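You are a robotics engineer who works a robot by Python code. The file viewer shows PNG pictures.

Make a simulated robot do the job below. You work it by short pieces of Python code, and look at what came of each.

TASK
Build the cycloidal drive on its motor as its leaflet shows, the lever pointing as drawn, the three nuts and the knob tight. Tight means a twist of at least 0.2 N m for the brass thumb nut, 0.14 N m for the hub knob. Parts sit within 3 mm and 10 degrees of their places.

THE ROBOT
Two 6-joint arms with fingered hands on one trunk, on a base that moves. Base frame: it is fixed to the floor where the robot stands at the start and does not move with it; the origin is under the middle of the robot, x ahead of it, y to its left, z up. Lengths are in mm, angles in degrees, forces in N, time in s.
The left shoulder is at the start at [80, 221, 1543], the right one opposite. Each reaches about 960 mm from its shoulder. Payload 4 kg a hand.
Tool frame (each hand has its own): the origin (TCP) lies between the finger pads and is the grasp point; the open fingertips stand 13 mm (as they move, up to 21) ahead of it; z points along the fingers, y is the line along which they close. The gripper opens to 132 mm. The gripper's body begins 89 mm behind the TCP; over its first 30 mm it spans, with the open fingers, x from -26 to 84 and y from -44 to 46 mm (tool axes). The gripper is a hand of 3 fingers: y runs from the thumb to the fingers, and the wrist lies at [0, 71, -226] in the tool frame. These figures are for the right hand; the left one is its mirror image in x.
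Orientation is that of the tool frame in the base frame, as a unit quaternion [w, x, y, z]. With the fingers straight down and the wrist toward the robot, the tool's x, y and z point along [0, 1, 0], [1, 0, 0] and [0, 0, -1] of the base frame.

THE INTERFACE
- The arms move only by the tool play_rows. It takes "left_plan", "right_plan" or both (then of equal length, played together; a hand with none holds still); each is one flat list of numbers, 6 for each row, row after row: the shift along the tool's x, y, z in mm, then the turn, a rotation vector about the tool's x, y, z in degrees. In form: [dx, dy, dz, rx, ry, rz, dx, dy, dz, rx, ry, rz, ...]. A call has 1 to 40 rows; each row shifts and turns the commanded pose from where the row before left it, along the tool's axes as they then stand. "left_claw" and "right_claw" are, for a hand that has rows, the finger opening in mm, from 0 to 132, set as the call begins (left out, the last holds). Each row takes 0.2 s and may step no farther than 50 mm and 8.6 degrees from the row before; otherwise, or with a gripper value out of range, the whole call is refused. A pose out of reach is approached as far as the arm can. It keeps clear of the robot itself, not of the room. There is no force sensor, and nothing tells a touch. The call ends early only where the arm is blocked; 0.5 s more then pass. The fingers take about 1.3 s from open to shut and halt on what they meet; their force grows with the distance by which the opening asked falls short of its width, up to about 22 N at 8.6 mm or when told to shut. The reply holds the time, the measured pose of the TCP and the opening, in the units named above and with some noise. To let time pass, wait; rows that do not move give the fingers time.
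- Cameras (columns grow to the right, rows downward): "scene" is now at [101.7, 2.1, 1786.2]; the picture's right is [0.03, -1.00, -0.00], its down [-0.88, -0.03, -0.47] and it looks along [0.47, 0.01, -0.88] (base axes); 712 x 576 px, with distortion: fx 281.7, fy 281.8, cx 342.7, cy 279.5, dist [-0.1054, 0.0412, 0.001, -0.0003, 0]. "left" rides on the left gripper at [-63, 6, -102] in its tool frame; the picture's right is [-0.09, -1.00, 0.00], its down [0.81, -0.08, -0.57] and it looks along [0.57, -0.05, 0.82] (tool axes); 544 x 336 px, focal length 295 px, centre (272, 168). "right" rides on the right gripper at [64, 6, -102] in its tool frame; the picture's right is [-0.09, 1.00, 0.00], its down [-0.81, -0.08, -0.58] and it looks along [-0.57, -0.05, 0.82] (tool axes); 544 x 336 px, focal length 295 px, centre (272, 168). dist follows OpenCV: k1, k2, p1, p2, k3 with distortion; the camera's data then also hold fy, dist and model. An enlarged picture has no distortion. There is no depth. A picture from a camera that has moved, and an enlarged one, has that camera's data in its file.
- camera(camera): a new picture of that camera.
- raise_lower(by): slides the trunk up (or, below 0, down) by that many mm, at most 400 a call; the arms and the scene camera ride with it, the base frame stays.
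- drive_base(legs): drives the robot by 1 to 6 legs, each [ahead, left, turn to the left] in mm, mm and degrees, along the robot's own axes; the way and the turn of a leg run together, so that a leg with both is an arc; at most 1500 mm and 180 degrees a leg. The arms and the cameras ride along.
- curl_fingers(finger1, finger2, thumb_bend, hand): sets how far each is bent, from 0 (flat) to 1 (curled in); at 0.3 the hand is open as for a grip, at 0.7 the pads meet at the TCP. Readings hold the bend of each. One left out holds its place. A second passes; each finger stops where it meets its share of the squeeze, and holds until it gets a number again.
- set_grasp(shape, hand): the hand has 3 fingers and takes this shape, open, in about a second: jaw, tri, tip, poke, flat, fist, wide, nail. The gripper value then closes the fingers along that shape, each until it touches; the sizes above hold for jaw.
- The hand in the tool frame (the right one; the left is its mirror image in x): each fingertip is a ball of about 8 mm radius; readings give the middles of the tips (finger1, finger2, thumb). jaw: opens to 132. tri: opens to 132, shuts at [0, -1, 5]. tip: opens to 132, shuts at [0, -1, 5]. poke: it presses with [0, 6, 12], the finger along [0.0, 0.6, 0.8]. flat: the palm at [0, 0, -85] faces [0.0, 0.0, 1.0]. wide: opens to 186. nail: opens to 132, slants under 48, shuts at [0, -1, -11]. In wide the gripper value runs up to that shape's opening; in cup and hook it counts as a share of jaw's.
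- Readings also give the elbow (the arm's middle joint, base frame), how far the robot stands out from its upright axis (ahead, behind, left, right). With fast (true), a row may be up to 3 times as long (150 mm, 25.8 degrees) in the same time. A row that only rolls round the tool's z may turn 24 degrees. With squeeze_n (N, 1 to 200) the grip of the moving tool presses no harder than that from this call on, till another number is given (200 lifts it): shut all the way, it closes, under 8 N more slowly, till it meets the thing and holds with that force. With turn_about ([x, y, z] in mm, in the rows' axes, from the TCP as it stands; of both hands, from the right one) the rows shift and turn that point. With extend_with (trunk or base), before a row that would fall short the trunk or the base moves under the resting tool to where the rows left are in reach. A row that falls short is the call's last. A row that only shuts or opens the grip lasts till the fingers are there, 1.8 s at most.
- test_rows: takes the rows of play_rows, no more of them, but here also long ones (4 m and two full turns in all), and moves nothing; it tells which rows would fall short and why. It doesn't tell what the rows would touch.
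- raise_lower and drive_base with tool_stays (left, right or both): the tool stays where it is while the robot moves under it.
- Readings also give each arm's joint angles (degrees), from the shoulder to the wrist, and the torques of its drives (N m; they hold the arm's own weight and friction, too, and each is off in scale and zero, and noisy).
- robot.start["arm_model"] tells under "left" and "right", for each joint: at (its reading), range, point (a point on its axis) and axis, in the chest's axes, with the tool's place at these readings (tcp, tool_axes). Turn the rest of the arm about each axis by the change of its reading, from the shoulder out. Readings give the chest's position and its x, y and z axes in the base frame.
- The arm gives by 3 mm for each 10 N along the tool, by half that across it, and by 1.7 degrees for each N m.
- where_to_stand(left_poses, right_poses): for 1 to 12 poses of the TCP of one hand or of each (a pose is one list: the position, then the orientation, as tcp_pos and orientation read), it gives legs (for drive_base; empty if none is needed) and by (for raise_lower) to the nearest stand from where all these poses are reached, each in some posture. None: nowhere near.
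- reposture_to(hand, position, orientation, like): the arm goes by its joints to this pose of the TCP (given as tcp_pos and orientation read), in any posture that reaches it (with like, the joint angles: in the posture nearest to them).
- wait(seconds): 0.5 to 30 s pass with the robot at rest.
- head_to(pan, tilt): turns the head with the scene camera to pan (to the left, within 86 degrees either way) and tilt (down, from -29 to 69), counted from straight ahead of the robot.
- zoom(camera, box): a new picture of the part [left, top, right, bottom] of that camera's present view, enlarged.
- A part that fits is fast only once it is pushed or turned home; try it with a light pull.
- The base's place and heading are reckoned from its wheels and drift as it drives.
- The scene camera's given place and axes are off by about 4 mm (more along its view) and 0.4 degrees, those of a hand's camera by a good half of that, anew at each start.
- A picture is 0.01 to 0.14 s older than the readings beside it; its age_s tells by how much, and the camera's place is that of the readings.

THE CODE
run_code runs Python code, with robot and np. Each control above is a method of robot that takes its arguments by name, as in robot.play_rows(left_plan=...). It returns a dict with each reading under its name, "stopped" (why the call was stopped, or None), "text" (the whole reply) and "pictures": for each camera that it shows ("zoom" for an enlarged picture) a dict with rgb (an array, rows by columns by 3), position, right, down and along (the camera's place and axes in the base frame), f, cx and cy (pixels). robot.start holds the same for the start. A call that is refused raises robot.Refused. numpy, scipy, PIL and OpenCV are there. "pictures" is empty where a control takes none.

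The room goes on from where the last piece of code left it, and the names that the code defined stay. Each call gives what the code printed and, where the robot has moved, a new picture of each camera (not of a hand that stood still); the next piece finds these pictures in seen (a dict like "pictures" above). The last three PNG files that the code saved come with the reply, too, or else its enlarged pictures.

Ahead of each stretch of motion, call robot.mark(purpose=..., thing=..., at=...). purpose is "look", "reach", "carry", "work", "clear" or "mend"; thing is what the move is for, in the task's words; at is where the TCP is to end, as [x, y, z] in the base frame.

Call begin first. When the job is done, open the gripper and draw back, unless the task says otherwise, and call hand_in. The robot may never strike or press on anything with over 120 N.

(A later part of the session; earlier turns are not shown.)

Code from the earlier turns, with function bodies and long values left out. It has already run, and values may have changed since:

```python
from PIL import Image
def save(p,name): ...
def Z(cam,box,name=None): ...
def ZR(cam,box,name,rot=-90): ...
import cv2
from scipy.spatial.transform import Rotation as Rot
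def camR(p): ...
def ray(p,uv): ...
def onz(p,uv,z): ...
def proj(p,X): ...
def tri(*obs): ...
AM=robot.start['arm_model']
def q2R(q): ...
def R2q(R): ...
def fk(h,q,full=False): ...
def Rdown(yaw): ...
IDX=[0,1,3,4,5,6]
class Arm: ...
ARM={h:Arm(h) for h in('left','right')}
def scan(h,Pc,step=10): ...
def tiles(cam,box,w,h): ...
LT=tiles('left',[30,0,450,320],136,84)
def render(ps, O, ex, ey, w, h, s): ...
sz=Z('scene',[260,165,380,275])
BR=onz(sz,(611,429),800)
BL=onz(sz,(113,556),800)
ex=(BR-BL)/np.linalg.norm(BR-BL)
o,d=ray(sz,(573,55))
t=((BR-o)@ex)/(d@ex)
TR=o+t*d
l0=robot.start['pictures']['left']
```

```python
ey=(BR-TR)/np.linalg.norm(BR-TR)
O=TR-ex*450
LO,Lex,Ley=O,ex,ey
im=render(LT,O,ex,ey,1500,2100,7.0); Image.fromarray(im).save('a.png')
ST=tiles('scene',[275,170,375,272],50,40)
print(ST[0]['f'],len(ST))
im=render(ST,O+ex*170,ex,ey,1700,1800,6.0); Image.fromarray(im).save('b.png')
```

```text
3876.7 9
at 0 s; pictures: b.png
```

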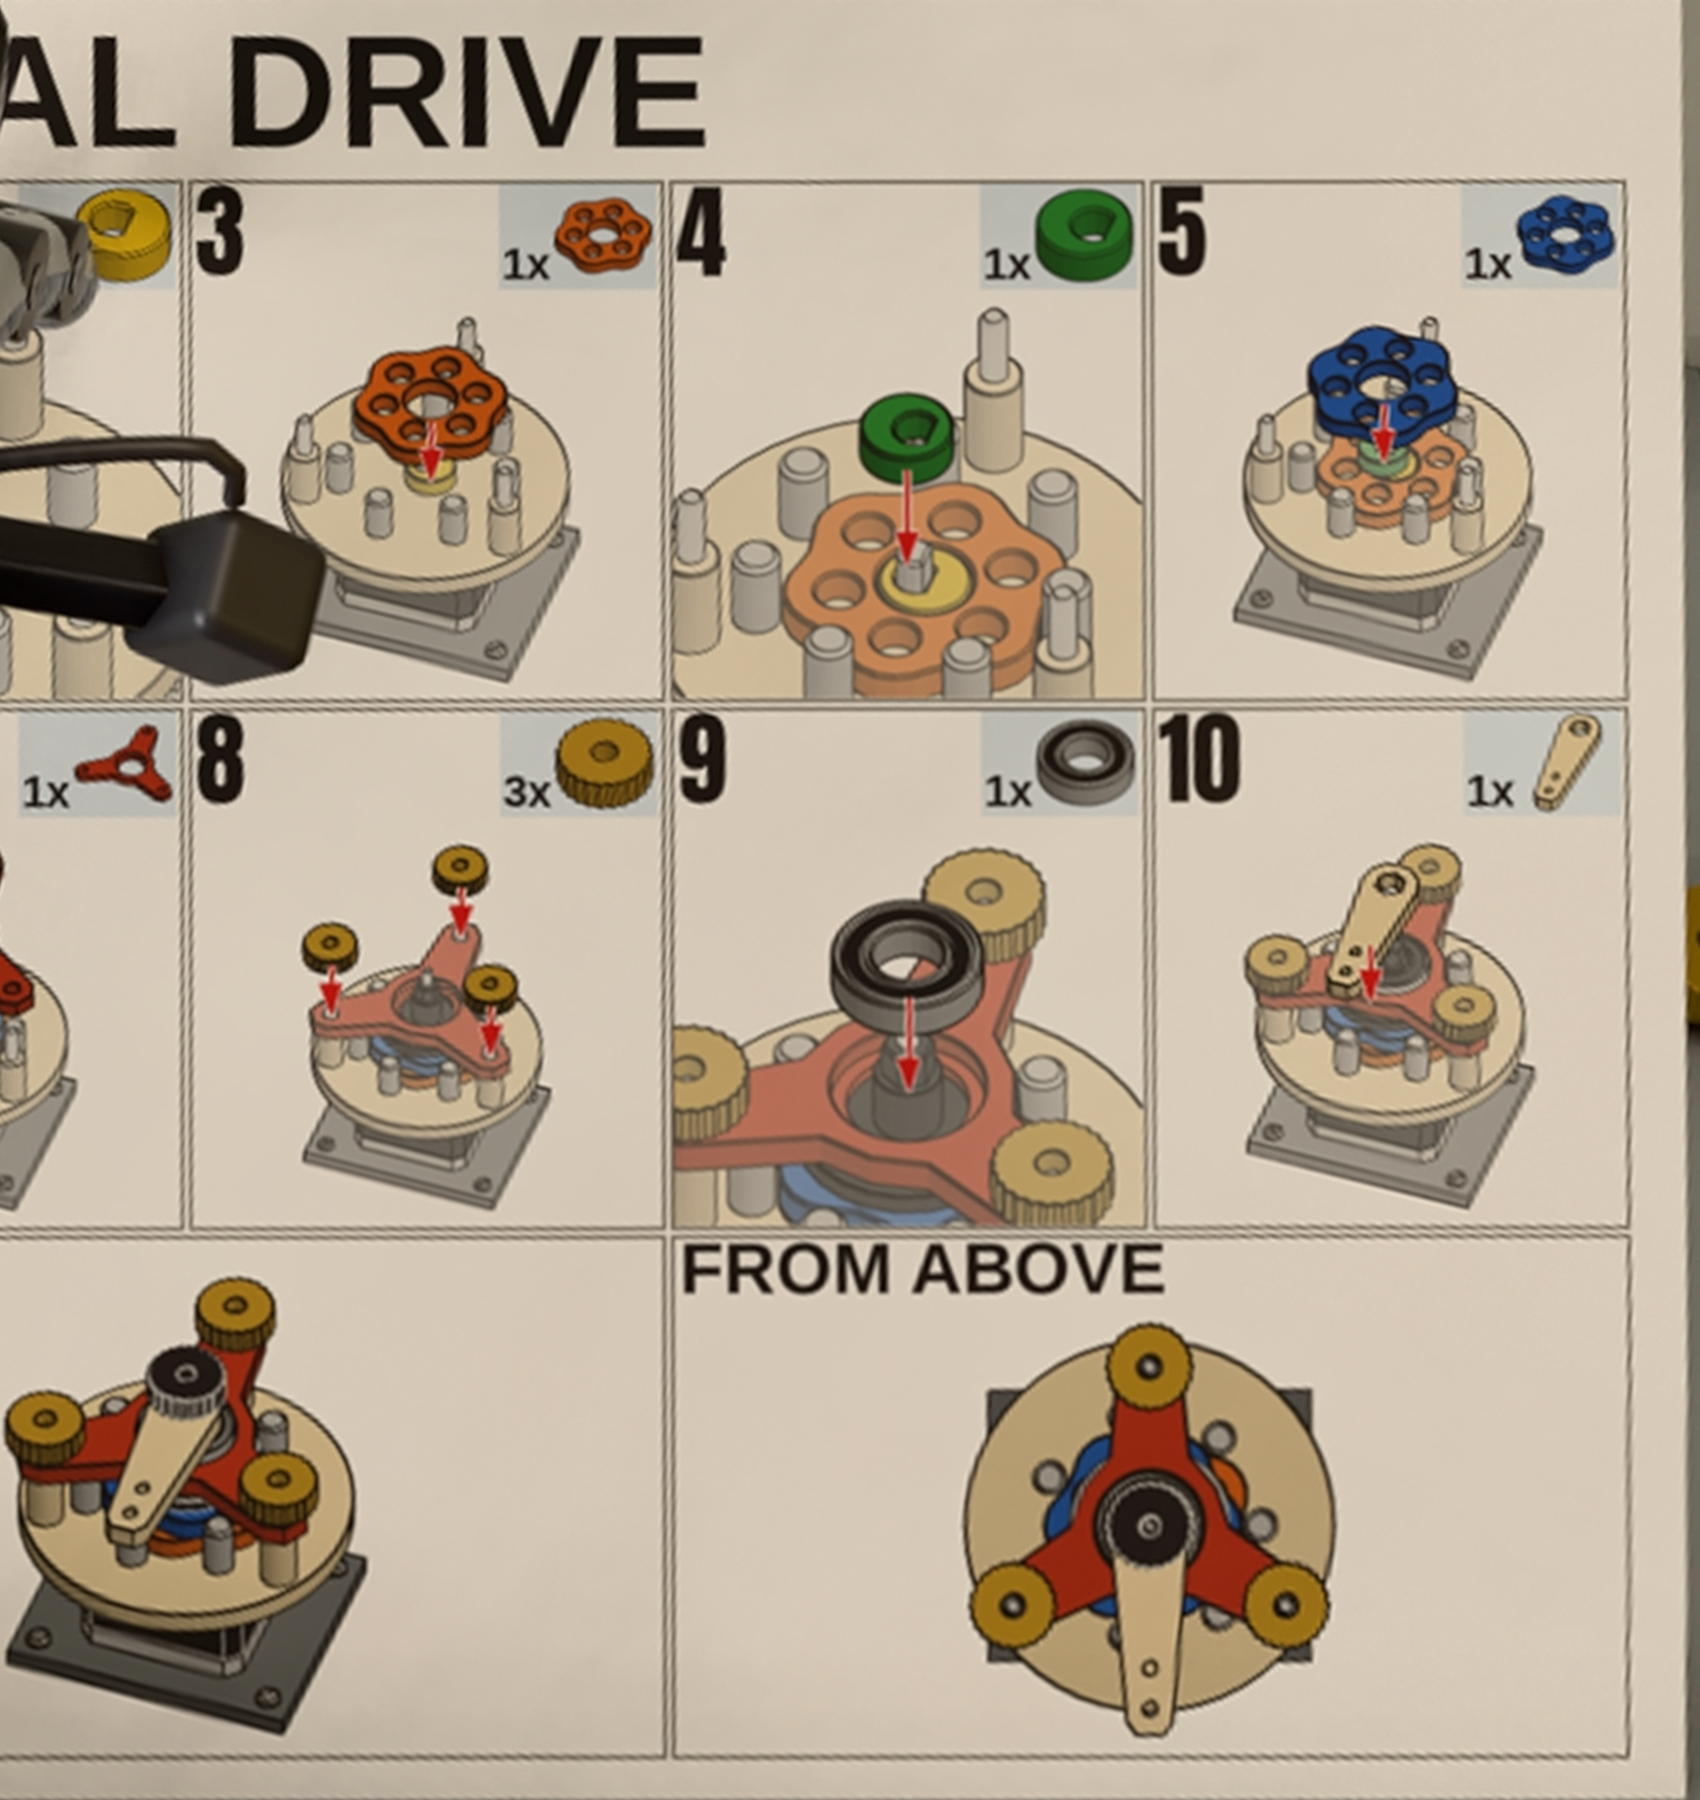

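View /workdir/runs/start0/a.png

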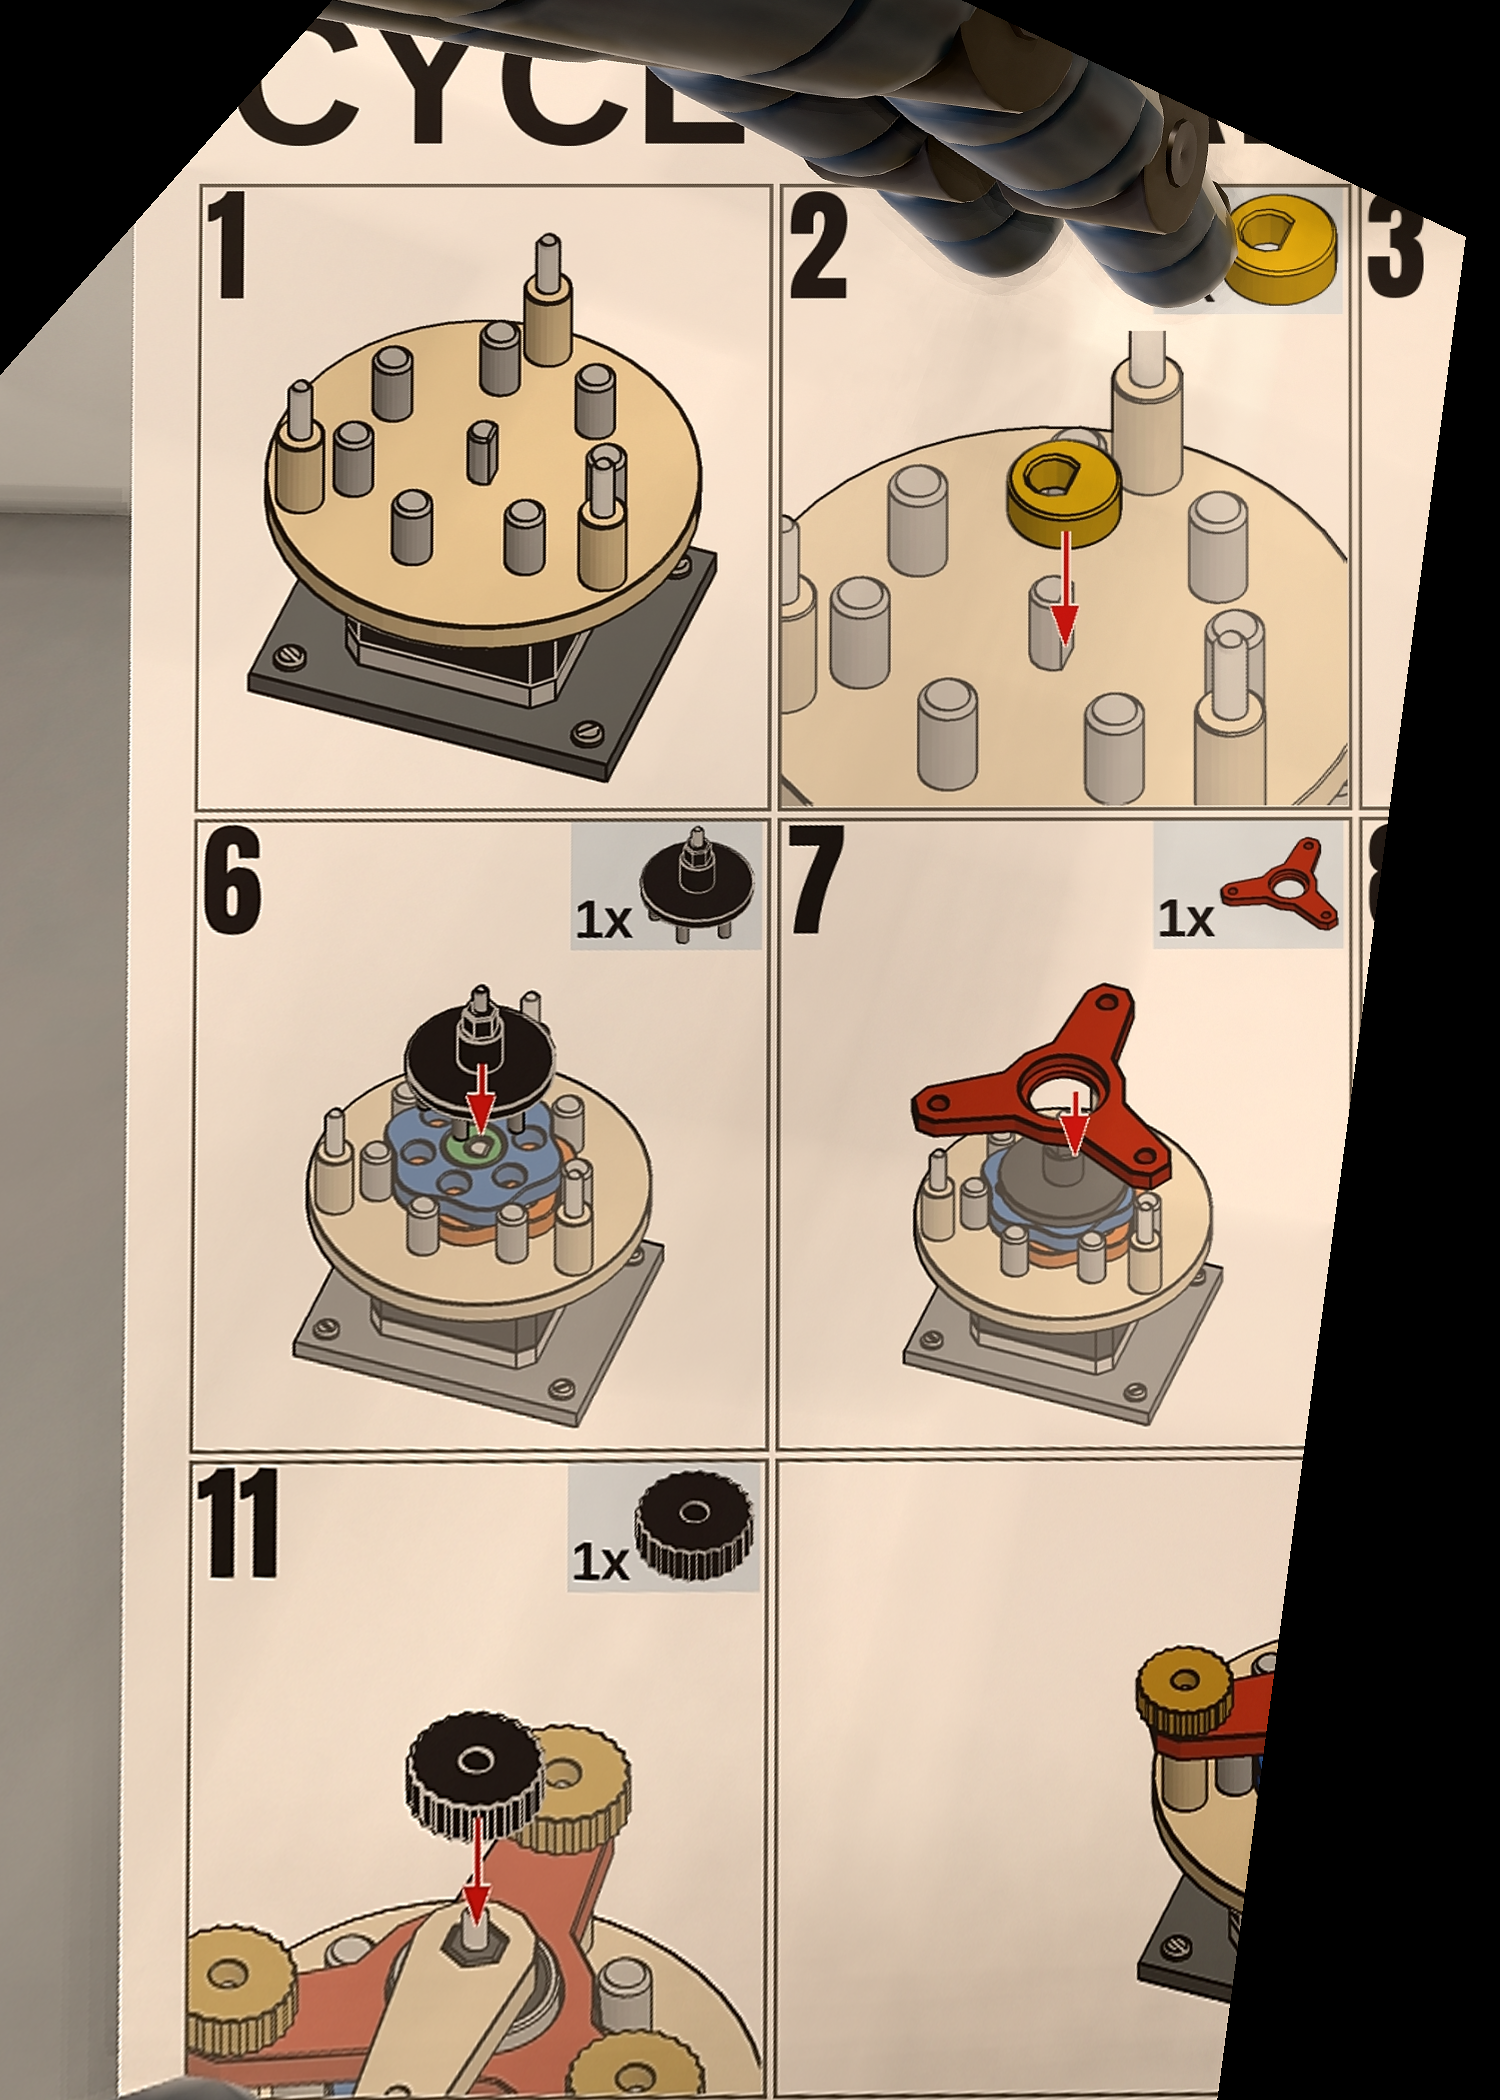

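```python
CAMT={}
for h in('left','right'):
    p=robot.start['pictures'][h]; R=q2R(robot.start[h+'_orientation']); P=np.array(robot.start[h+'_tcp_pos'])
    CAMT[h]=(R.T@(p['position']-P), camR(p)@R); print(h,CAMT[h])
def handpts(h,w=132):
    s=-1 if h=='left' else 1; f=w/2+8
    return np.array([[12,f,5,10],[-12,f,5,10],[0,-f,4,10],[12,f,-40,12],[-12,f,-40,12],[0,-f,-40,12],[0,0,-105,47],[0,0,-140,47],[64*s,6,-104,24],[0,30,-175,48],[0,71,-226,58]],float)
tgt=np.array([455,0,868.]); A=ARM['left']; res=[]
ct,cR=CAMT['left']
rng=np.random.default_rng(0)
for it in range(60000):
    az=np.radians(rng.uniform(75,150)); el=np.radians(rng.uniform(15,35)); D=rng.uniform(220,340)
    C=tgt+D*np.array([np.cos(az)*np.cos(el),np.sin(az)*np.cos(el),np.sin(el)])
    v=(tgt-C)/D; r_=np.cross(v,[0,0,1.]); r_/=np.linalg.norm(r_); d_=np.cross(v,r_)
    Rc=np.array([r_,d_,v]); roll=rng.uniform(-180,180); off=rng.uniform(-17,17)
    Rc=Rot.from_euler('x',off,degrees=True).as_matrix()@Rot.from_euler('z',roll,degrees=True).as_matrix()@Rc
    R=Rc.T@cR; P=C-R@ct
    H=handpts('left'); X=H[:,:3]@R.T+P
    if (X[:,2]-H[:,3]).min()<825: continue
    ok=True
    for c,z0,ex_ in((tgt,880,47),(np.array([363,29,0]),805,0)):
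        zz=X[:,2]+H[:,3]*.7-z0; need=np.where(zz<60,60,np.where(zz<150,95,132))+ex_+12
        if (np.hypot(X[:,0]-c[0],X[:,1]-c[1])-H[:,3]-need).min()<0: ok=False
    if not ok: continue
    if (X[:,0]+H[:,3]-(555+(X[:,2]-800)*.56)).max()>-15: continue
    W=X[-1]-np.array([79,221,1587.])
    if np.linalg.norm(W)>700: continue
    q,e=A.ik(P-np.array([0,0,1587.]),R,[0,20,0,60,0,-90,0])
    if e>1: continue
    if min((q-A.lo)[IDX].min(),(A.hi-q)[IDX].min())<8: continue
    res.append((D+4*np.degrees(el),np.degrees(az),np.degrees(el),D,roll,off,P,R,q))
res.sort(key=lambda x:x[0]); print(len(res))
for x in res[:25]: print(np.array(x[:6]).round(0),x[6].round(0),x[7][:,2],x[8].round(0))
```

```text
left (array([ -61.91,    6.11, -101.08]), array([[-0.09, -1.  ,  0.  ],
       [ 0.81, -0.08, -0.58],
       [ 0.57, -0.05,  0.82]]))
right (array([  61.85,    4.57, -103.22]), array([[-0.09,  1.  ,  0.  ],
       [-0.81, -0.07, -0.58],
       [-0.57, -0.05,  0.82]]))
818
[341.  79.  16. 279. 175.   3.] [486. 152. 910.] [-0.08 -0.67 -0.74] [ 16.   4.   0.  66.  68. -61. 130.]
[343.  95.  15. 281. 156. -17.] [459. 175. 877.] [ 0.36 -0.38 -0.85] [ 11. -14.   0.  79.  86. -32.  98.]
[ 343.   77.   17.  276. -174.    4.] [489. 147. 913.] [-0.2  -0.64 -0.74] [ 13.   7.   0.  65.  57. -62. 145.]
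[346.  87.  16. 281. 173.   1.] [465. 157. 908.] [ 0.04 -0.64 -0.77] [ 16.  -4.   0.  76.  67. -54. 132.]
[348.  99.  15. 288. 154.  -1.] [433. 164. 905.] [ 0.35 -0.6  -0.72] [ 21. -15.   0.  80.  93. -49. 101.]
[349.  87.  15. 289. 152. -11.] [478. 173. 888.] [ 0.31 -0.52 -0.79] [ 18.  -7.   0.  72.  88. -50.  94.]
[350.  92.  16. 286. 148.  -9.] [463. 170. 894.] [ 0.39 -0.51 -0.76] [ 18. -11.   0.  75.  95. -49.  87.]
[350.  85.  17. 281. 169.  -1.] [472. 157. 908.] [ 0.06 -0.61 -0.79] [ 16.  -3.   0.  75.  69. -55. 125.]
[351.  86.  17. 283. 159.  -2.] [471. 159. 906.] [ 0.17 -0.61 -0.77] [ 18.  -5.   0.  74.  79. -55. 111.]
[351.  83.  16. 286. 180.  -9.] [476. 169. 891.] [-0.05 -0.49 -0.87] [ 12.  -1.   0.  75.  52. -52. 141.]
[351.  91.  16. 285. 140. -10.] [469. 170. 895.] [ 0.47 -0.5  -0.72] [ 19. -11.   0.  72. 102. -52.  75.]
[351.  84.  17. 285. 135. -13.] [497. 168. 894.] [ 0.48 -0.54 -0.7 ] [ 19.  -4.   0.  63. 103. -61.  67.]
[352.  83.  17. 284. 167.  -6.] [480. 163. 899.] [ 0.09 -0.55 -0.83] [ 15.  -3.   0.  75.  69. -52. 121.]
[353.  94.  15. 291. 159.  -2.] [449. 170. 903.] [ 0.26 -0.6  -0.76] [ 20. -11.   0.  78.  83. -51. 109.]
[ 353.   75.   15.  293. -175.    5.] [498. 162. 916.] [-0.22 -0.67 -0.71] [ 16.  11.   0.  59.  61. -66. 139.]
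[353.  82.  17. 286. 178.  -9.] [480. 169. 893.] [-0.05 -0.49 -0.87] [ 12.  -0.   0.  75.  53. -52. 139.]
[354.  75.  17. 287. 163.  -5.] [503. 161. 901.] [ 0.04 -0.59 -0.8 ] [ 16.   4.   0.  65.  74. -61. 111.]
[354.  83.  17. 286. 136. -15.] [503. 169. 893.] [ 0.47 -0.52 -0.71] [ 18.  -4.   0.  63. 102. -59.  67.]
[354.  99.  15. 292. 153. -15.] [445. 183. 884.] [ 0.41 -0.38 -0.83] [ 14. -17.   0.  81.  93. -33.  92.]
[357.  97.  16. 291. 139. -17.] [460. 183. 889.] [ 0.57 -0.36 -0.74] [ 16. -15.   0.  75. 113. -42.  63.]
[357.  85.  15. 296. 173. -17.] [477. 188. 877.] [ 0.06 -0.39 -0.92] [ 12.  -4.   0.  77.  54. -44. 132.]
[358.  90.  15. 298. 165. -10.] [463. 183. 889.] [ 0.18 -0.5  -0.85] [ 17.  -8.   0.  78.  70. -46. 119.]
[358.  95.  16. 293. 156.   1.] [443. 169. 913.] [ 0.28 -0.63 -0.72] [ 22. -12.   0.  79.  87. -54. 107.]
[ 359.   82.   15.  298. -180.   -5.] [481. 177. 898.] [-0.08 -0.57 -0.82] [ 16.   2.   0.  71.  57. -57. 139.]
[359.  82.  16. 294. 173.   5.] [479. 166. 919.] [-0.03 -0.69 -0.72] [ 19.   2.   0.  69.  70. -63. 129.]
at 0 s; pictures: none, as the robot has not moved
```

```python
from scipy.spatial.transform import Slerp
ST_={'r':robot.start}
CMD={}
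def upd(r):
    if 'right_tcp_pos' in r: ST_['r']=r
    return r
def pose(h): r=ST_['r']; return np.array(r[h+'_tcp_pos'],float),q2R(r[h+'_orientation'])
def sync(h=None):
    for k in([h] if h else('left','right')): CMD[k]=pose(k)
sync()
def chest():
    r=ST_['r']; u,_,vt=np.linalg.svd(np.array(r['chest axes']).T); return np.array(r['chest position'],float),u@vt
def yaw_of(R): return np.degrees(np.arctan2(-R[0,0],R[1,0]))
def rv(R): return np.degrees(Rot.from_matrix(R).as_rotvec())
def torows(h,poses):
    P,R=CMD[h]; rows=[]
    for p,r in poses:
        rows+=list(R.T@(p-P))+list(rv(R.T@r)); P,R=p,r
    return [round(float(x),4) for x in rows]
def ease(n):
    if n<=2: return np.linspace(0,1,n+1)[1:]
    t=(np.arange(n)+.5); w=np.minimum(1,np.minimum(t,n-t)/min(2.5,n/2)); w=np.maximum(w,.15); return np.cumsum(w)/w.sum()
def resample(dense,vm=42,wm=7.8,n=None):
    # dense: list of poses incl. start -> eased rows within limits
    c=[0]
    for (p,r),(p2,r2) in zip(dense[:-1],dense[1:]): c.append(c[-1]+max(np.linalg.norm(p2-p)/vm,np.linalg.norm(rv(r.T@r2))/wm,1e-9))
    c=np.array(c); L=c[-1]
    if n is None:
        n=max(1,int(np.ceil(L)))
        while np.diff(np.r_[0,ease(n)]).max()*L>1.0001: n+=1
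    s=np.clip(ease(n)*L,0,L); Ps=np.array([d[0] for d in dense]); sl=Slerp(c,Rot.from_matrix(np.array([d[1] for d in dense])))
    return [(np.array([np.interp(x,c,Ps[:,k]) for k in range(3)]),sl(x).as_matrix()) for x in s]
def jpath(h,P1,R1,qg,N=40):
    A=ARM[h]; cp,cr=chest(); q0=np.array(ST_['r'][h+'_joint angles']); P0,R0=CMD[h]
    q1,e=A.ik(cr.T@(P1-cp),cr.T@R1,qg); print(h,'q1',q1,round(e,1))
    def F(q): p,r,_,_=A.fk(q); return cr@p+cp,cr@r
    a0,b0=F(q0);a1,b1=F(q1); out=[]
    for s in np.linspace(0,1,N+1):
        p,r=F(q0+(q1-q0)*s)
        out.append((p+(1-s)*(P0-a0)+s*(P1-a1),Rot.from_rotvec((1-s)*rv(R0@b0.T)+s*rv(R1@b1.T),degrees=True).as_matrix()@r))
    return out
def simq(h,poses):
    A=ARM[h]; cp,cr=chest(); q=np.array(ST_['r'][h+'_joint angles']); out=[]
    for p,r in poses:
        q,e=A.ik(cr.T@(p-cp),cr.T@r,q); out.append(np.r_[q[IDX],e])
    return np.array(out)
def obs_pose(tgt,az,el,D,off):
    az,el=np.radians([az,el]); C=tgt+D*np.array([np.cos(az)*np.cos(el),np.sin(az)*np.cos(el),np.sin(el)])
    v=(tgt-C)/D; r_=np.cross(v,[0,0,1.]); r_/=np.linalg.norm(r_); Rc=np.array([r_,np.cross(v,r_),v])
    Rc=Rot.from_euler('x',off,degrees=True).as_matrix()@Rot.from_euler('z',175,degrees=True).as_matrix()@Rc
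    R=Rc.T@CAMT['left'][1]; return C-R@CAMT['left'][0],R
PL,RL=obs_pose(np.array([455,0,868.]),90,19,288,2); print(PL,RL)
dl=jpath('left',PL+[0,0,35],RL,[16,-4,0,76,67,-54,132])
dr=jpath('right',np.array([322,-458,880.]),Rdown(78),[40,0,0,80,-40,-70,-100])
nrm=np.cross(Lex,Ley); nrm*=np.sign(-nrm[0])
for h,d in(('left',dl),('right',dr)):
    for p,r in d[::4]:
        H=handpts(h);X=H[:,:3]@r.T+p; print(h,p.round(0),'leaflet',((X-LO)@nrm-H[:,3]).min().round(0),'zmin',(X[:,2]-H[:,3]).min().round(0))
print(len(resample(dl)),len(resample(dr)))
```

```text
[455.77 161.21 920.01] [[-0.16 -0.99  0.05]
 [-0.78  0.1  -0.61]
 [ 0.6  -0.14 -0.79]]
left q1 [ 16.32 -10.8    0.    99.64  54.23 -59.75 153.21] 0.0
right q1 [  32.98  -10.61    0.     96.51  -38.75  -73.49 -103.74] 0.0
left [ 728.  220. 1012.] leaflet 11.0 zmin 964.0
left [716. 241. 993.] leaflet 8.0 zmin 941.0
left [696. 258. 974.] leaflet 13.0 zmin 923.0
left [668. 272. 956.] leaflet 27.0 zmin 908.0
left [634. 278. 939.] leaflet 51.0 zmin 898.0
left [597. 275. 924.] leaflet 85.0 zmin 892.0
left [560. 264. 914.] leaflet 125.0 zmin 892.0
left [525. 244. 910.] leaflet 145.0 zmin 893.0
left [495. 218. 914.] leaflet 167.0 zmin 889.0
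left [472. 189. 929.] leaflet 190.0 zmin 898.0
left [456. 161. 955.] leaflet 214.0 zmin 924.0
right [ 650. -210.  985.] leaflet 159.0 zmin 970.0
right [ 646. -244.  954.] leaflet 158.0 zmin 933.0
right [ 635. -276.  927.] leaflet 166.0 zmin 901.0
right [ 617. -307.  906.] leaflet 183.0 zmin 875.0
right [ 591. -337.  888.] leaflet 205.0 zmin 854.0
right [ 558. -364.  875.] leaflet 235.0 zmin 840.0
right [ 519. -388.  866.] leaflet 271.0 zmin 832.0
right [ 474. -409.  861.] leaflet 314.0 zmin 830.0
right [ 426. -428.  862.] leaflet 361.0 zmin 835.0
right [ 375. -444.  868.] leaflet 413.0 zmin 847.0
right [ 322. -458.  880.] leaflet 470.0 zmin 865.0
27 14
at 0 s; pictures: none, as the robot has not moved
```

```python
def straight(d,arc=0):
    P0,P1=d[0][0],d[-1][0];N=len(d)-1
    return [(P0+(P1-P0)*i/N+np.array([0,0,arc*np.sin(np.pi*i/N)]),r) for i,(p,r) in enumerate(d)]
dl=jpath('left',PL+[0,0,30],RL,[16,-4,0,76,67,-54,132]); 
P0,P1=dl[0][0],dl[-1][0]
dl=[(P0+(P1-P0)*np.array([1-(1-s)**1.8,s,s**2.5]),r) for s,(p,r) in zip(np.linspace(0,1,len(dl)),dl)]
dr=straight(jpath('right',np.array([322,-458,860.]),Rdown(78),[40,0,0,80,-40,-70,-100]),20)
pl=resample(dl); pr=resample(dr,n=len(pl))
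for h,d in(('left',pl),('right',pr)):
    Q=simq(h,d)
    for (p,r),q in list(zip(d,Q))[::2]:
        H=handpts(h);X=H[:,:3]@r.T+p; print(h,p.round(0),'leaflet',((X-LO)@nrm-H[:,3]).min().round(0),'zmin',(X[:,2]-H[:,3]).min().round(0),q.round(0))
print(robot.test_rows(left_plan=torows('left',pl),right_plan=torows('right',pr))['text'])
```

```text
left q1 [ 16.32 -10.7    0.    98.71  54.62 -59.27 152.43] 0.0
right q1 [  32.98   -9.96    0.     92.52  -39.43  -70.89 -101.52] 0.0
left [ 723.  220. 1012.] leaflet 15.0 zmin 963.0 [   0.   36.   57.    1. -104.    2.    0.]
left [ 689.  216. 1012.] leaflet 46.0 zmin 961.0 [  -1.   28.   70.    5. -106.   15.    0.]
left [ 651.  210. 1012.] leaflet 81.0 zmin 960.0 [  -2.   20.   82.   10. -106.   32.    0.]
left [ 616.  205. 1010.] leaflet 112.0 zmin 960.0 [  -3.   14.   90.   14. -103.   48.    0.]
left [ 585.  200. 1008.] leaflet 143.0 zmin 963.0 [  -3.   10.   96.   18. -100.   64.    0.]
left [ 557.  195. 1005.] leaflet 172.0 zmin 966.0 [ -3.   6. 100.  22. -96.  79.   0.]
left [ 533.  191. 1001.] leaflet 199.0 zmin 970.0 [ -2.   3. 103.  25. -91.  93.   0.]
left [512. 186. 996.] leaflet 224.0 zmin 973.0 [ -1.   0. 105.  28. -86. 106.   0.]
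left [494. 181. 990.] leaflet 233.0 zmin 974.0 [  1.  -2. 107.  32. -82. 117.   0.]
left [480. 177. 983.] leaflet 233.0 zmin 963.0 [  4.  -4. 107.  35. -77. 128.   0.]
left [469. 172. 975.] leaflet 229.0 zmin 948.0 [  8.  -7. 106.  40. -71. 137.   0.]
left [461. 167. 965.] leaflet 224.0 zmin 935.0 [ 11.  -9. 104.  45. -66. 144.   0.]
left [456. 163. 955.] leaflet 215.0 zmin 923.0 [ 15. -10. 101.  52. -61. 150.   0.]
left [456. 161. 950.] leaflet 211.0 zmin 919.0 [ 16. -11.  99.  55. -59. 152.   0.]
right [ 647. -213.  985.] leaflet 162.0 zmin 970.0 [  -1.   52.   22.    1. -113.    0.    0.]
right [ 624. -230.  980.] leaflet 185.0 zmin 961.0 [   1.   38.   48.   -2. -115.   -7.   49.]
right [ 595. -252.  974.] leaflet 215.0 zmin 950.0 [   3.   29.   64.   -6. -115.  -16.   61.]
right [ 566. -274.  968.] leaflet 244.0 zmin 939.0 [   6.   21.   74.  -10. -115.  -27.   51.]
right [ 538. -295.  960.] leaflet 271.0 zmin 928.0 [   9.   15.   82.  -14. -115.  -37.   30.]
right [ 510. -316.  951.] leaflet 297.0 zmin 917.0 [  12.   10.   88.  -17. -115.  -47.    1.]
right [ 482. -337.  941.] leaflet 322.0 zmin 907.0 [  15.    5.   91.  -21. -110.  -56.    0.]
right [ 455. -357.  930.] leaflet 346.0 zmin 897.0 [  18.    2.   94.  -24. -104.  -65.    0.]
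right [ 429. -377.  918.] leaflet 369.0 zmin 887.0 [ 21.  -2.  96. -26. -98. -73.   0.]
right [ 404. -396.  905.] leaflet 390.0 zmin 877.0 [ 24.  -4.  96. -29. -92. -81.   0.]
right [ 379. -415.  892.] leaflet 411.0 zmin 868.0 [ 27.  -7.  96. -32. -86. -88.   0.]
right [ 355. -433.  879.] leaflet 432.0 zmin 858.0 [ 29.  -8.  95. -35. -79. -94.   0.]
right [ 331. -451.  865.] leaflet 452.0 zmin 850.0 [  32.  -10.   93.  -38.  -73. -100.    0.]
right [ 322. -458.  860.] leaflet 460.0 zmin 845.0 [  33.  -10.   93.  -39.  -71. -102.    0.]
right hand would fall short: row 2, 3, 4, 5, 6, 7, 8, 9, 10, 11, 12, 13, 14, 15, 16, 17, 18, 19, 20, 21, 22, 23, 24, 26 (row 2: joint 5 at its end (1 is at the shoulder); short by 10.0 mm and 2.0 degrees; another posture of the arm reaches the last pose; with extend_with the robot looks for a place from which the rows are in reach)
left fingertips at the last pose, as now bent (base frame): [[385.0, 176.0, 929.0], [381.0, 157.0, 943.0], [529.0, 152.0, 958.0]]
right fingertips at the last pose, as now bent (base frame): [[322.0, -384.0, 857.0], [345.0, -389.0, 857.0], [303.0, -532.0, 858.0]]
at 0 s; pictures: scene
```

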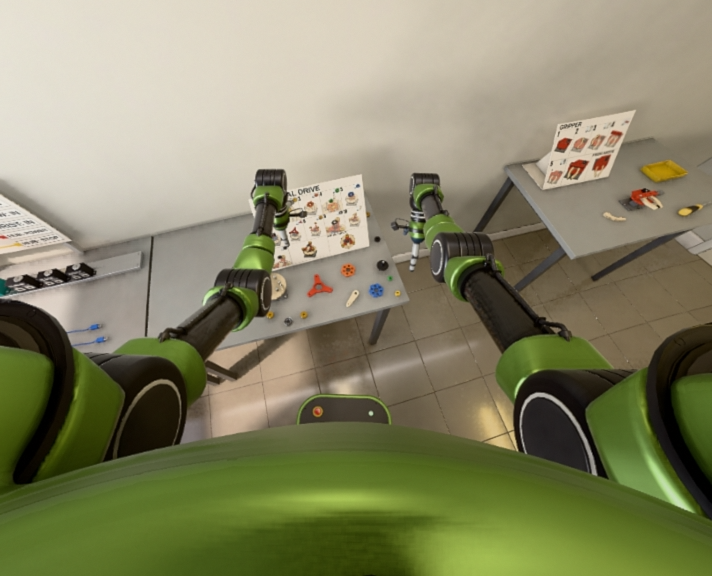

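```python
dr=jpath('right',np.array([322,-458,875.]),Rdown(78),[40,0,0,80,-40,-70,-100])
pr=resample(dr,n=len(pl))
t=robot.test_rows(left_plan=torows('left',pl),right_plan=torows('right',pr)); print(t['text']); print(t.keys())
def play(right=None,left=None,show=True,**kw):
    a={}
    if right is not None: a['right_plan']=torows('right',right)
    if left is not None: a['left_plan']=torows('left',left)
    r=upd(robot.play_rows(**a,**kw))
    for h,d in(('right',right),('left',left)):
        if d is not None:
            CMD[h]=d[-1]; P,R=pose(h)
            if show: print(h,'t',r['t'],'pos',P,'err',P-d[-1][0],'rot err',rv(R@d[-1][1].T),'yaw %.1f'%yaw_of(R),'w',r[h+'_width'])
    if r['stopped']: print('STOPPED',r['stopped'],r['text'])
    return r
if 'fall short' not in t['text'] or 'no row' in t['text'].lower():
    robot.mark(purpose='reach',thing='yellow cam (both hands drawn in for the drive to the table)',at=[322,-458,875])
    r=play(right=pr,left=pl); print(r['text'])
```

```text
right q1 [  32.98  -10.46    0.     95.53  -38.91  -72.84 -103.19] 0.0
every row is in reach
left fingertips at the last pose, as now bent (base frame): [[385.0, 176.0, 929.0], [381.0, 157.0, 943.0], [529.0, 152.0, 958.0]]
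right fingertips at the last pose, as now bent (base frame): [[322.0, -384.0, 872.0], [346.0, -389.0, 872.0], [303.0, -532.0, 873.0]]
dict_keys(['stopped', 'text', 'every row is in reach', 'left fingertips at the last pose, as now bent (base frame)', 'right fingertips at the last pose, as now bent (base frame)', 'pictures'])
right t 6.8 pos [ 319.7 -460.4  875.9] err [-2.3 -2.4  0.9] rot err [-0.02 -0.23 -0.17] yaw 77.8 w 132.0
left t 6.8 pos [454.8 162.5 949.5] err [-0.97  1.29 -0.51] rot err [-0.05 -0.13 -0.14] yaw 168.0 w 131.9
t: 6.8
left_tcp_pos: [454.8, 162.5, 949.5]
left_orientation: [-0.192, -0.616, 0.717, -0.263]
left_width: 131.9
left_shape: jaw
left_bend: [0.3, 0.3, 0.3]
left_fingertips: [[-11.7, 74.3, 4.8], [13.2, 73.7, 4.6], [0.2, -75.6, 4.1]]
left_joint angles: [16.6, -11.0, 0.0, 99.1, 54.9, -59.5, 152.0]
left_joint torques: [-0.92, 6.29, -0.27, 8.47, 0.46, 0.26, 0.15]
left_elbow: [50.1, 208.9, 1169.4]
right_tcp_pos: [319.7, -460.4, 875.9]
right_orientation: [0.002, 0.106, 0.994, 0.0]
right_width: 132.0
right_shape: jaw
right_bend: [0.3, 0.3, 0.3]
right_fingertips: [[11.8, 74.1, 4.7], [-12.1, 74.3, 4.9], [-0.1, -75.3, 3.6]]
right_joint angles: [33.8, -11.0, 0.0, 96.4, -38.7, -72.6, -103.9]
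right_joint torques: [-0.59, 4.51, 0.3, 6.79, -0.64, 0.09, -0.13]
right_elbow: [55.8, -200.9, 1169.7]
left joints allow a turn about the tool's z of: [90.0, -10.0]
right joints allow a turn about the tool's z of: [70.0, -50.0]
trunk travel left (down, up): [-796.0, 44.0]
robot x, y, heading: [1.3, -3.3, -0.0]
stands out: [542.0, 290.0, 375.0, 545.0]
chest position: [2.4, -0.1, 1543.0]
chest axes: [[1.0, 0.0, -0.0011], [0.0, 1.0, 0.0002], [0.0011, -0.0002, 1.0]]
head pan, tilt: [1.7, 62.0]
at 7 s; pictures: scene, right, left
```

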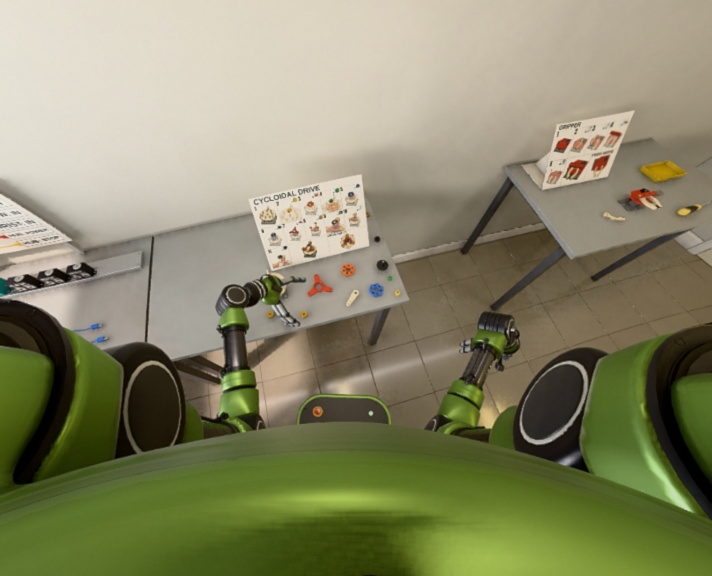

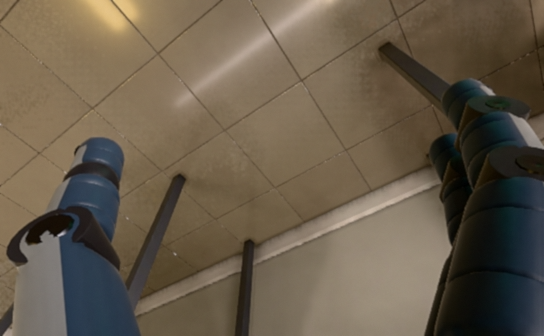

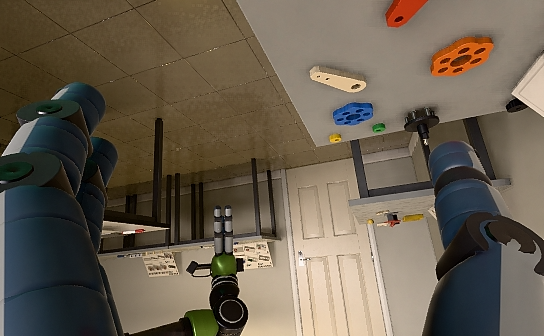

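```python
def ZL(box,name=None,cam='left',k=2,flip=True):
    p=Z(cam,box)
    if name:
        im=Image.fromarray(p['rgb']); 
        if flip: im=im.rotate(180)
        im.resize((im.width*k,im.height*k),Image.LANCZOS).save(name)
    return p
L1a=ZL([375,100,466,156],'a.png'); L1b=ZL([305,95,396,151],'b.png'); L1c=ZL([415,28,506,84],'c.png')
L1d=ZL([295,50,386,106])
S1=tiles('scene',[260,205,410,330],60,48)
```

```text
at 7 s; pictures: a.png, b.png, c.png
```

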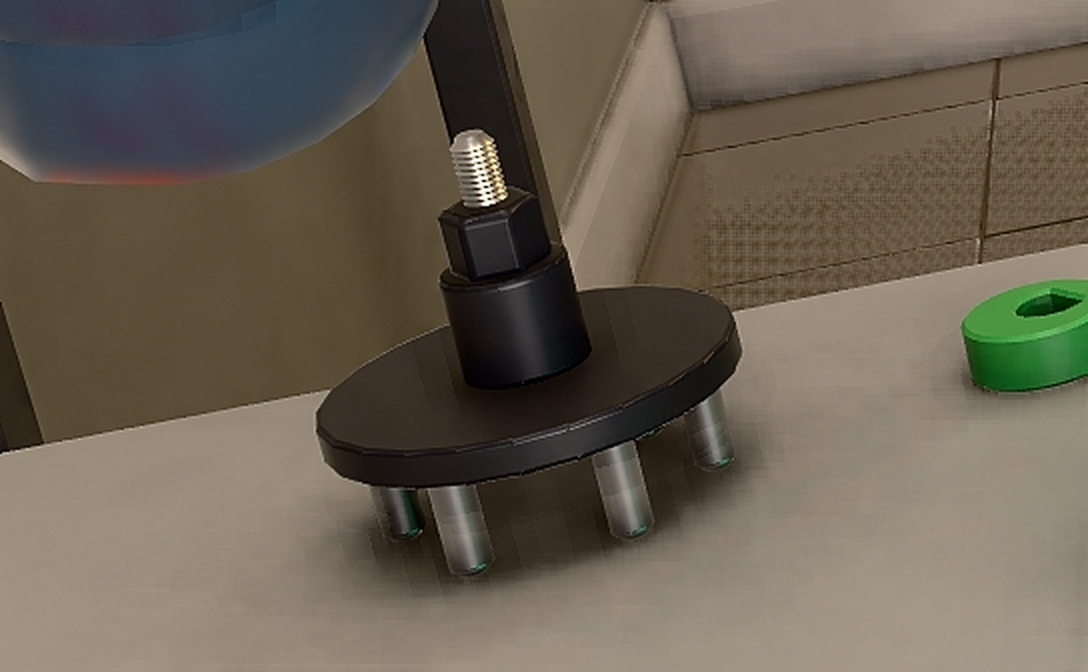

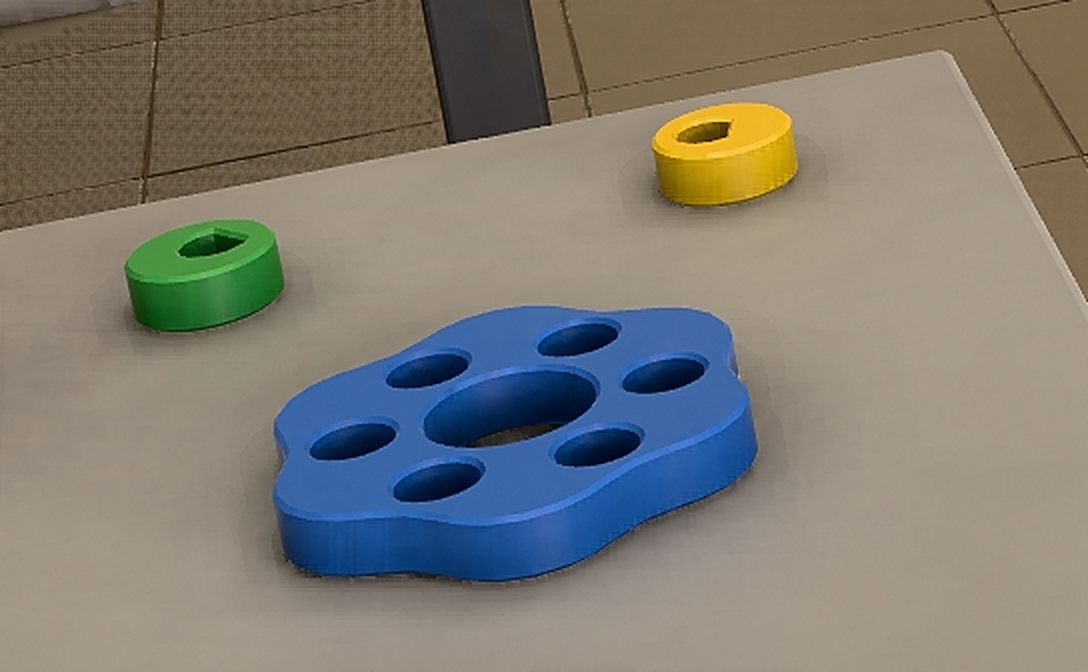

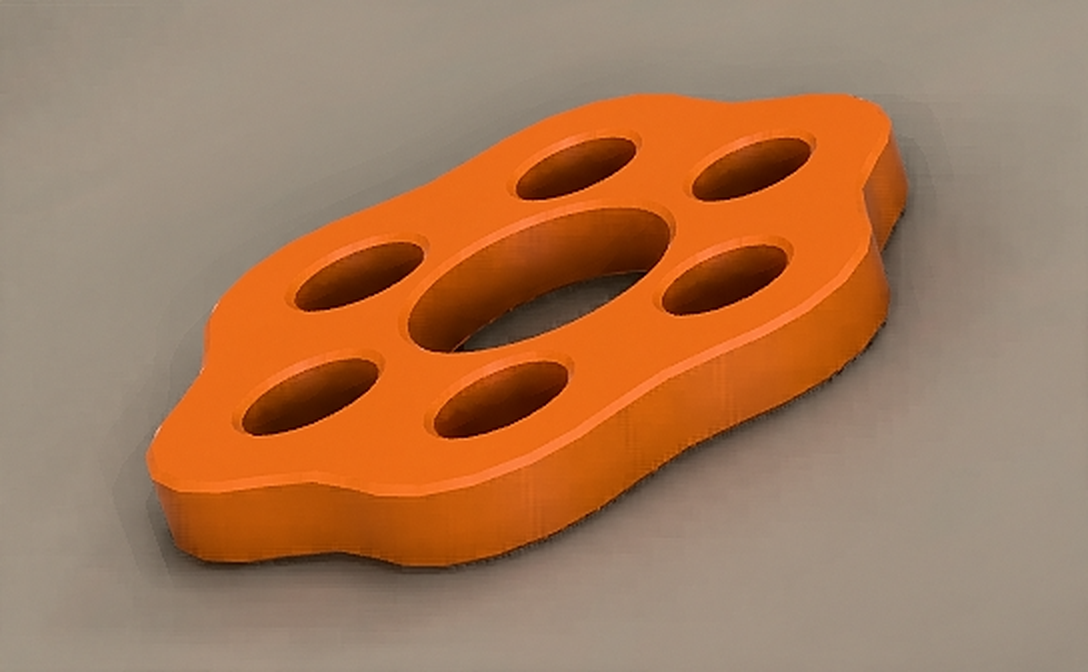

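```python
robot.mark(purpose='reach',thing='yellow cam (stand in front of the motor)',at=[565,-195,915])
r=upd(robot.raise_lower(by=42)); print(r['stopped'])
r=upd(robot.drive_base(legs=[[143,133,17]])); print(r['text']); sync()
```

```text
None
t: 10.3
left_tcp_pos: [506.7, 440.0, 992.0]
left_orientation: [0.149, 0.717, -0.617, 0.288]
left_width: 131.9
left_shape: jaw
left_bend: [0.3, 0.3, 0.3]
left_fingertips: [[-11.7, 74.3, 4.8], [13.2, 73.7, 4.6], [0.2, -75.6, 4.1]]
left_joint angles: [16.5, -11.0, 0.0, 99.1, 54.8, -59.5, 152.1]
left_joint torques: [-1.1, 6.7, -0.67, 8.54, 0.44, 0.38, 0.18]
left_elbow: [100.9, 364.6, 1209.5]
right_tcp_pos: [560.2, -194.9, 918.9]
right_orientation: [0.0, -0.044, 0.999, 0.001]
right_width: 132.0
right_shape: jaw
right_bend: [0.3, 0.3, 0.3]
right_fingertips: [[11.8, 74.1, 4.7], [-12.1, 74.3, 4.9], [-0.1, -75.3, 3.6]]
right_joint angles: [33.9, -11.0, 0.0, 96.5, -38.7, -72.6, -104.0]
right_joint torques: [-1.27, 5.45, 0.34, 6.48, -0.66, -0.01, -0.05]
right_elbow: [229.8, -27.4, 1209.1]
trunk travel left (down, up): [-838.0, 2.0]
robot x, y, heading: [120.8, 150.5, 17.2]
stands out: [542.0, 290.0, 374.0, 546.0]
chest position: [120.8, 148.2, 1585.3]
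chest axes: [[0.9549, 0.2969, -0.0005], [-0.2969, 0.9549, 0.0008], [0.0007, -0.0007, 1.0]]
head pan, tilt: [1.7, 62.0]
at 10 s; pictures: scene, right, left
```

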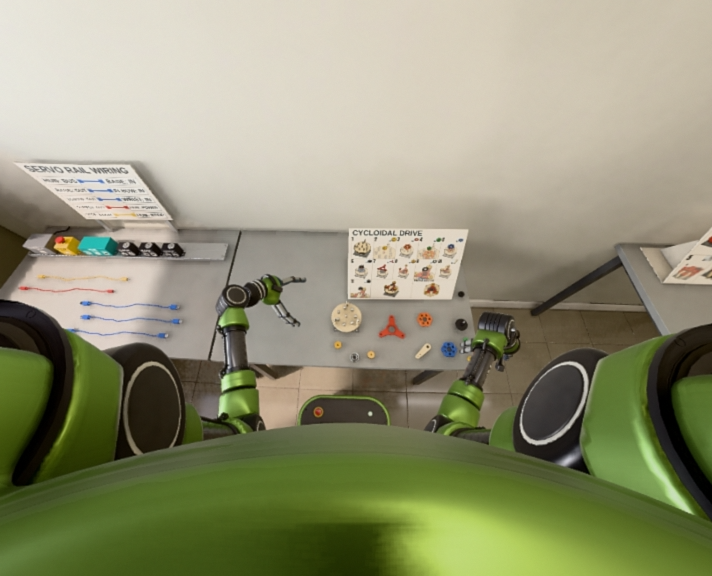

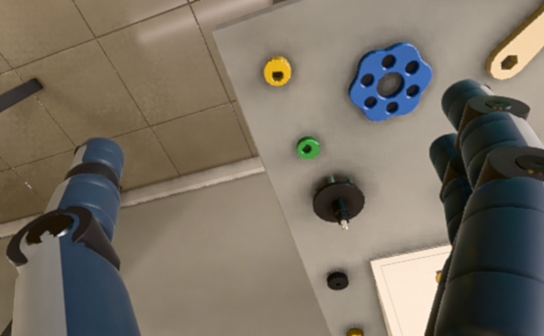

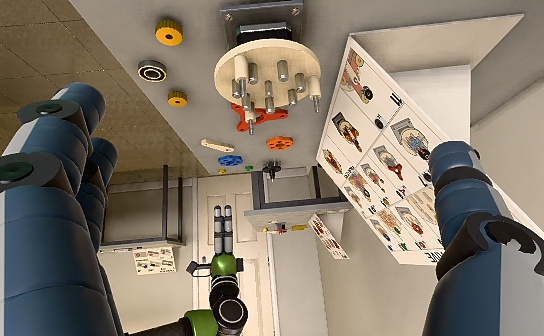

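```python
def mosaic(cam,box,mag=6.0):
    # sharp mosaic of a box as one virtual pinhole picture
    W,H=(712,576) if cam=='scene' else (544,336)
    w,h=W/mag,H/mag
    bw,bh=box[2]-box[0],box[3]-box[1]
    b=list(box)
    if bw<w: b[0]-=(w-bw)/2;b[2]+=(w-bw)/2
    if bh<h: b[1]-=(h-bh)/2;b[3]+=(h-bh)/2
    dx=max(0,-b[0])-max(0,b[2]-W); dy=max(0,-b[1])-max(0,b[3]-H); b=[max(0,b[0]+dx),max(0,b[1]+dy),min(W,b[2]+dx),min(H,b[3]+dy)]
    ts=tiles(cam,b,w-1e-6,h-1e-6)
    return ts
def view(ps,X,half,s,up=(0,0,1),half_y=None):
    # virtual pinhole picture from the same eye, centred on X, s px/mm at X, upright
    o=np.mean([p['position'] for p in ps],0); X=np.array(X,float); v=X-o; D=np.linalg.norm(v); v/=D
    r_=np.cross(v,up); r_/=np.linalg.norm(r_); d_=np.cross(v,r_)
    hy=half_y or half; w=int(2*half*s); h=int(2*hy*s)
    p0=ps[0]; ps=[dict(p,position=o,right=p0['right'],down=p0['down'],along=p0['along']) for p in ps]
    im=render(ps,X-r_*w/2/s-d_*h/2/s,r_,d_,w,h,s)
    return dict(rgb=im,position=o,right=r_,down=d_,along=v,f=D*s,cx=w/2,cy=h/2)
def look(cam,X,half,s,name=None,up=(0,0,1),half_y=None):
    p=robot.camera(camera=cam); upd(p); p=p['pictures'][cam]
    X=np.array(X,float); v=X-p['position']; v/=np.linalg.norm(v); r_=np.cross(v,up); r_/=np.linalg.norm(r_); d_=np.cross(v,r_); hy=half_y or half
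    uv=proj(p,[X+a*half*r_+b*hy*d_ for a in(-1,1) for b in(-1,1)]); H,W=p['rgb'].shape[:2]
    box=[max(0,uv[:,0].min()-2),max(0,uv[:,1].min()-2),min(W,uv[:,0].max()+2),min(H,uv[:,1].max()+2)]
    V=view(mosaic(cam,box),X,half,s,up,half_y)
    if name: save(V,name)
    return V
M1s=look('scene',[558,282,855],75,6,'a.png'); M1l=look('left',[558,282,850],75,9,'b.png',half_y=65)
r=robot.camera(camera='left'); print(r['text'])
```

```text
taken
at 10 s; pictures: a.png, b.png
```

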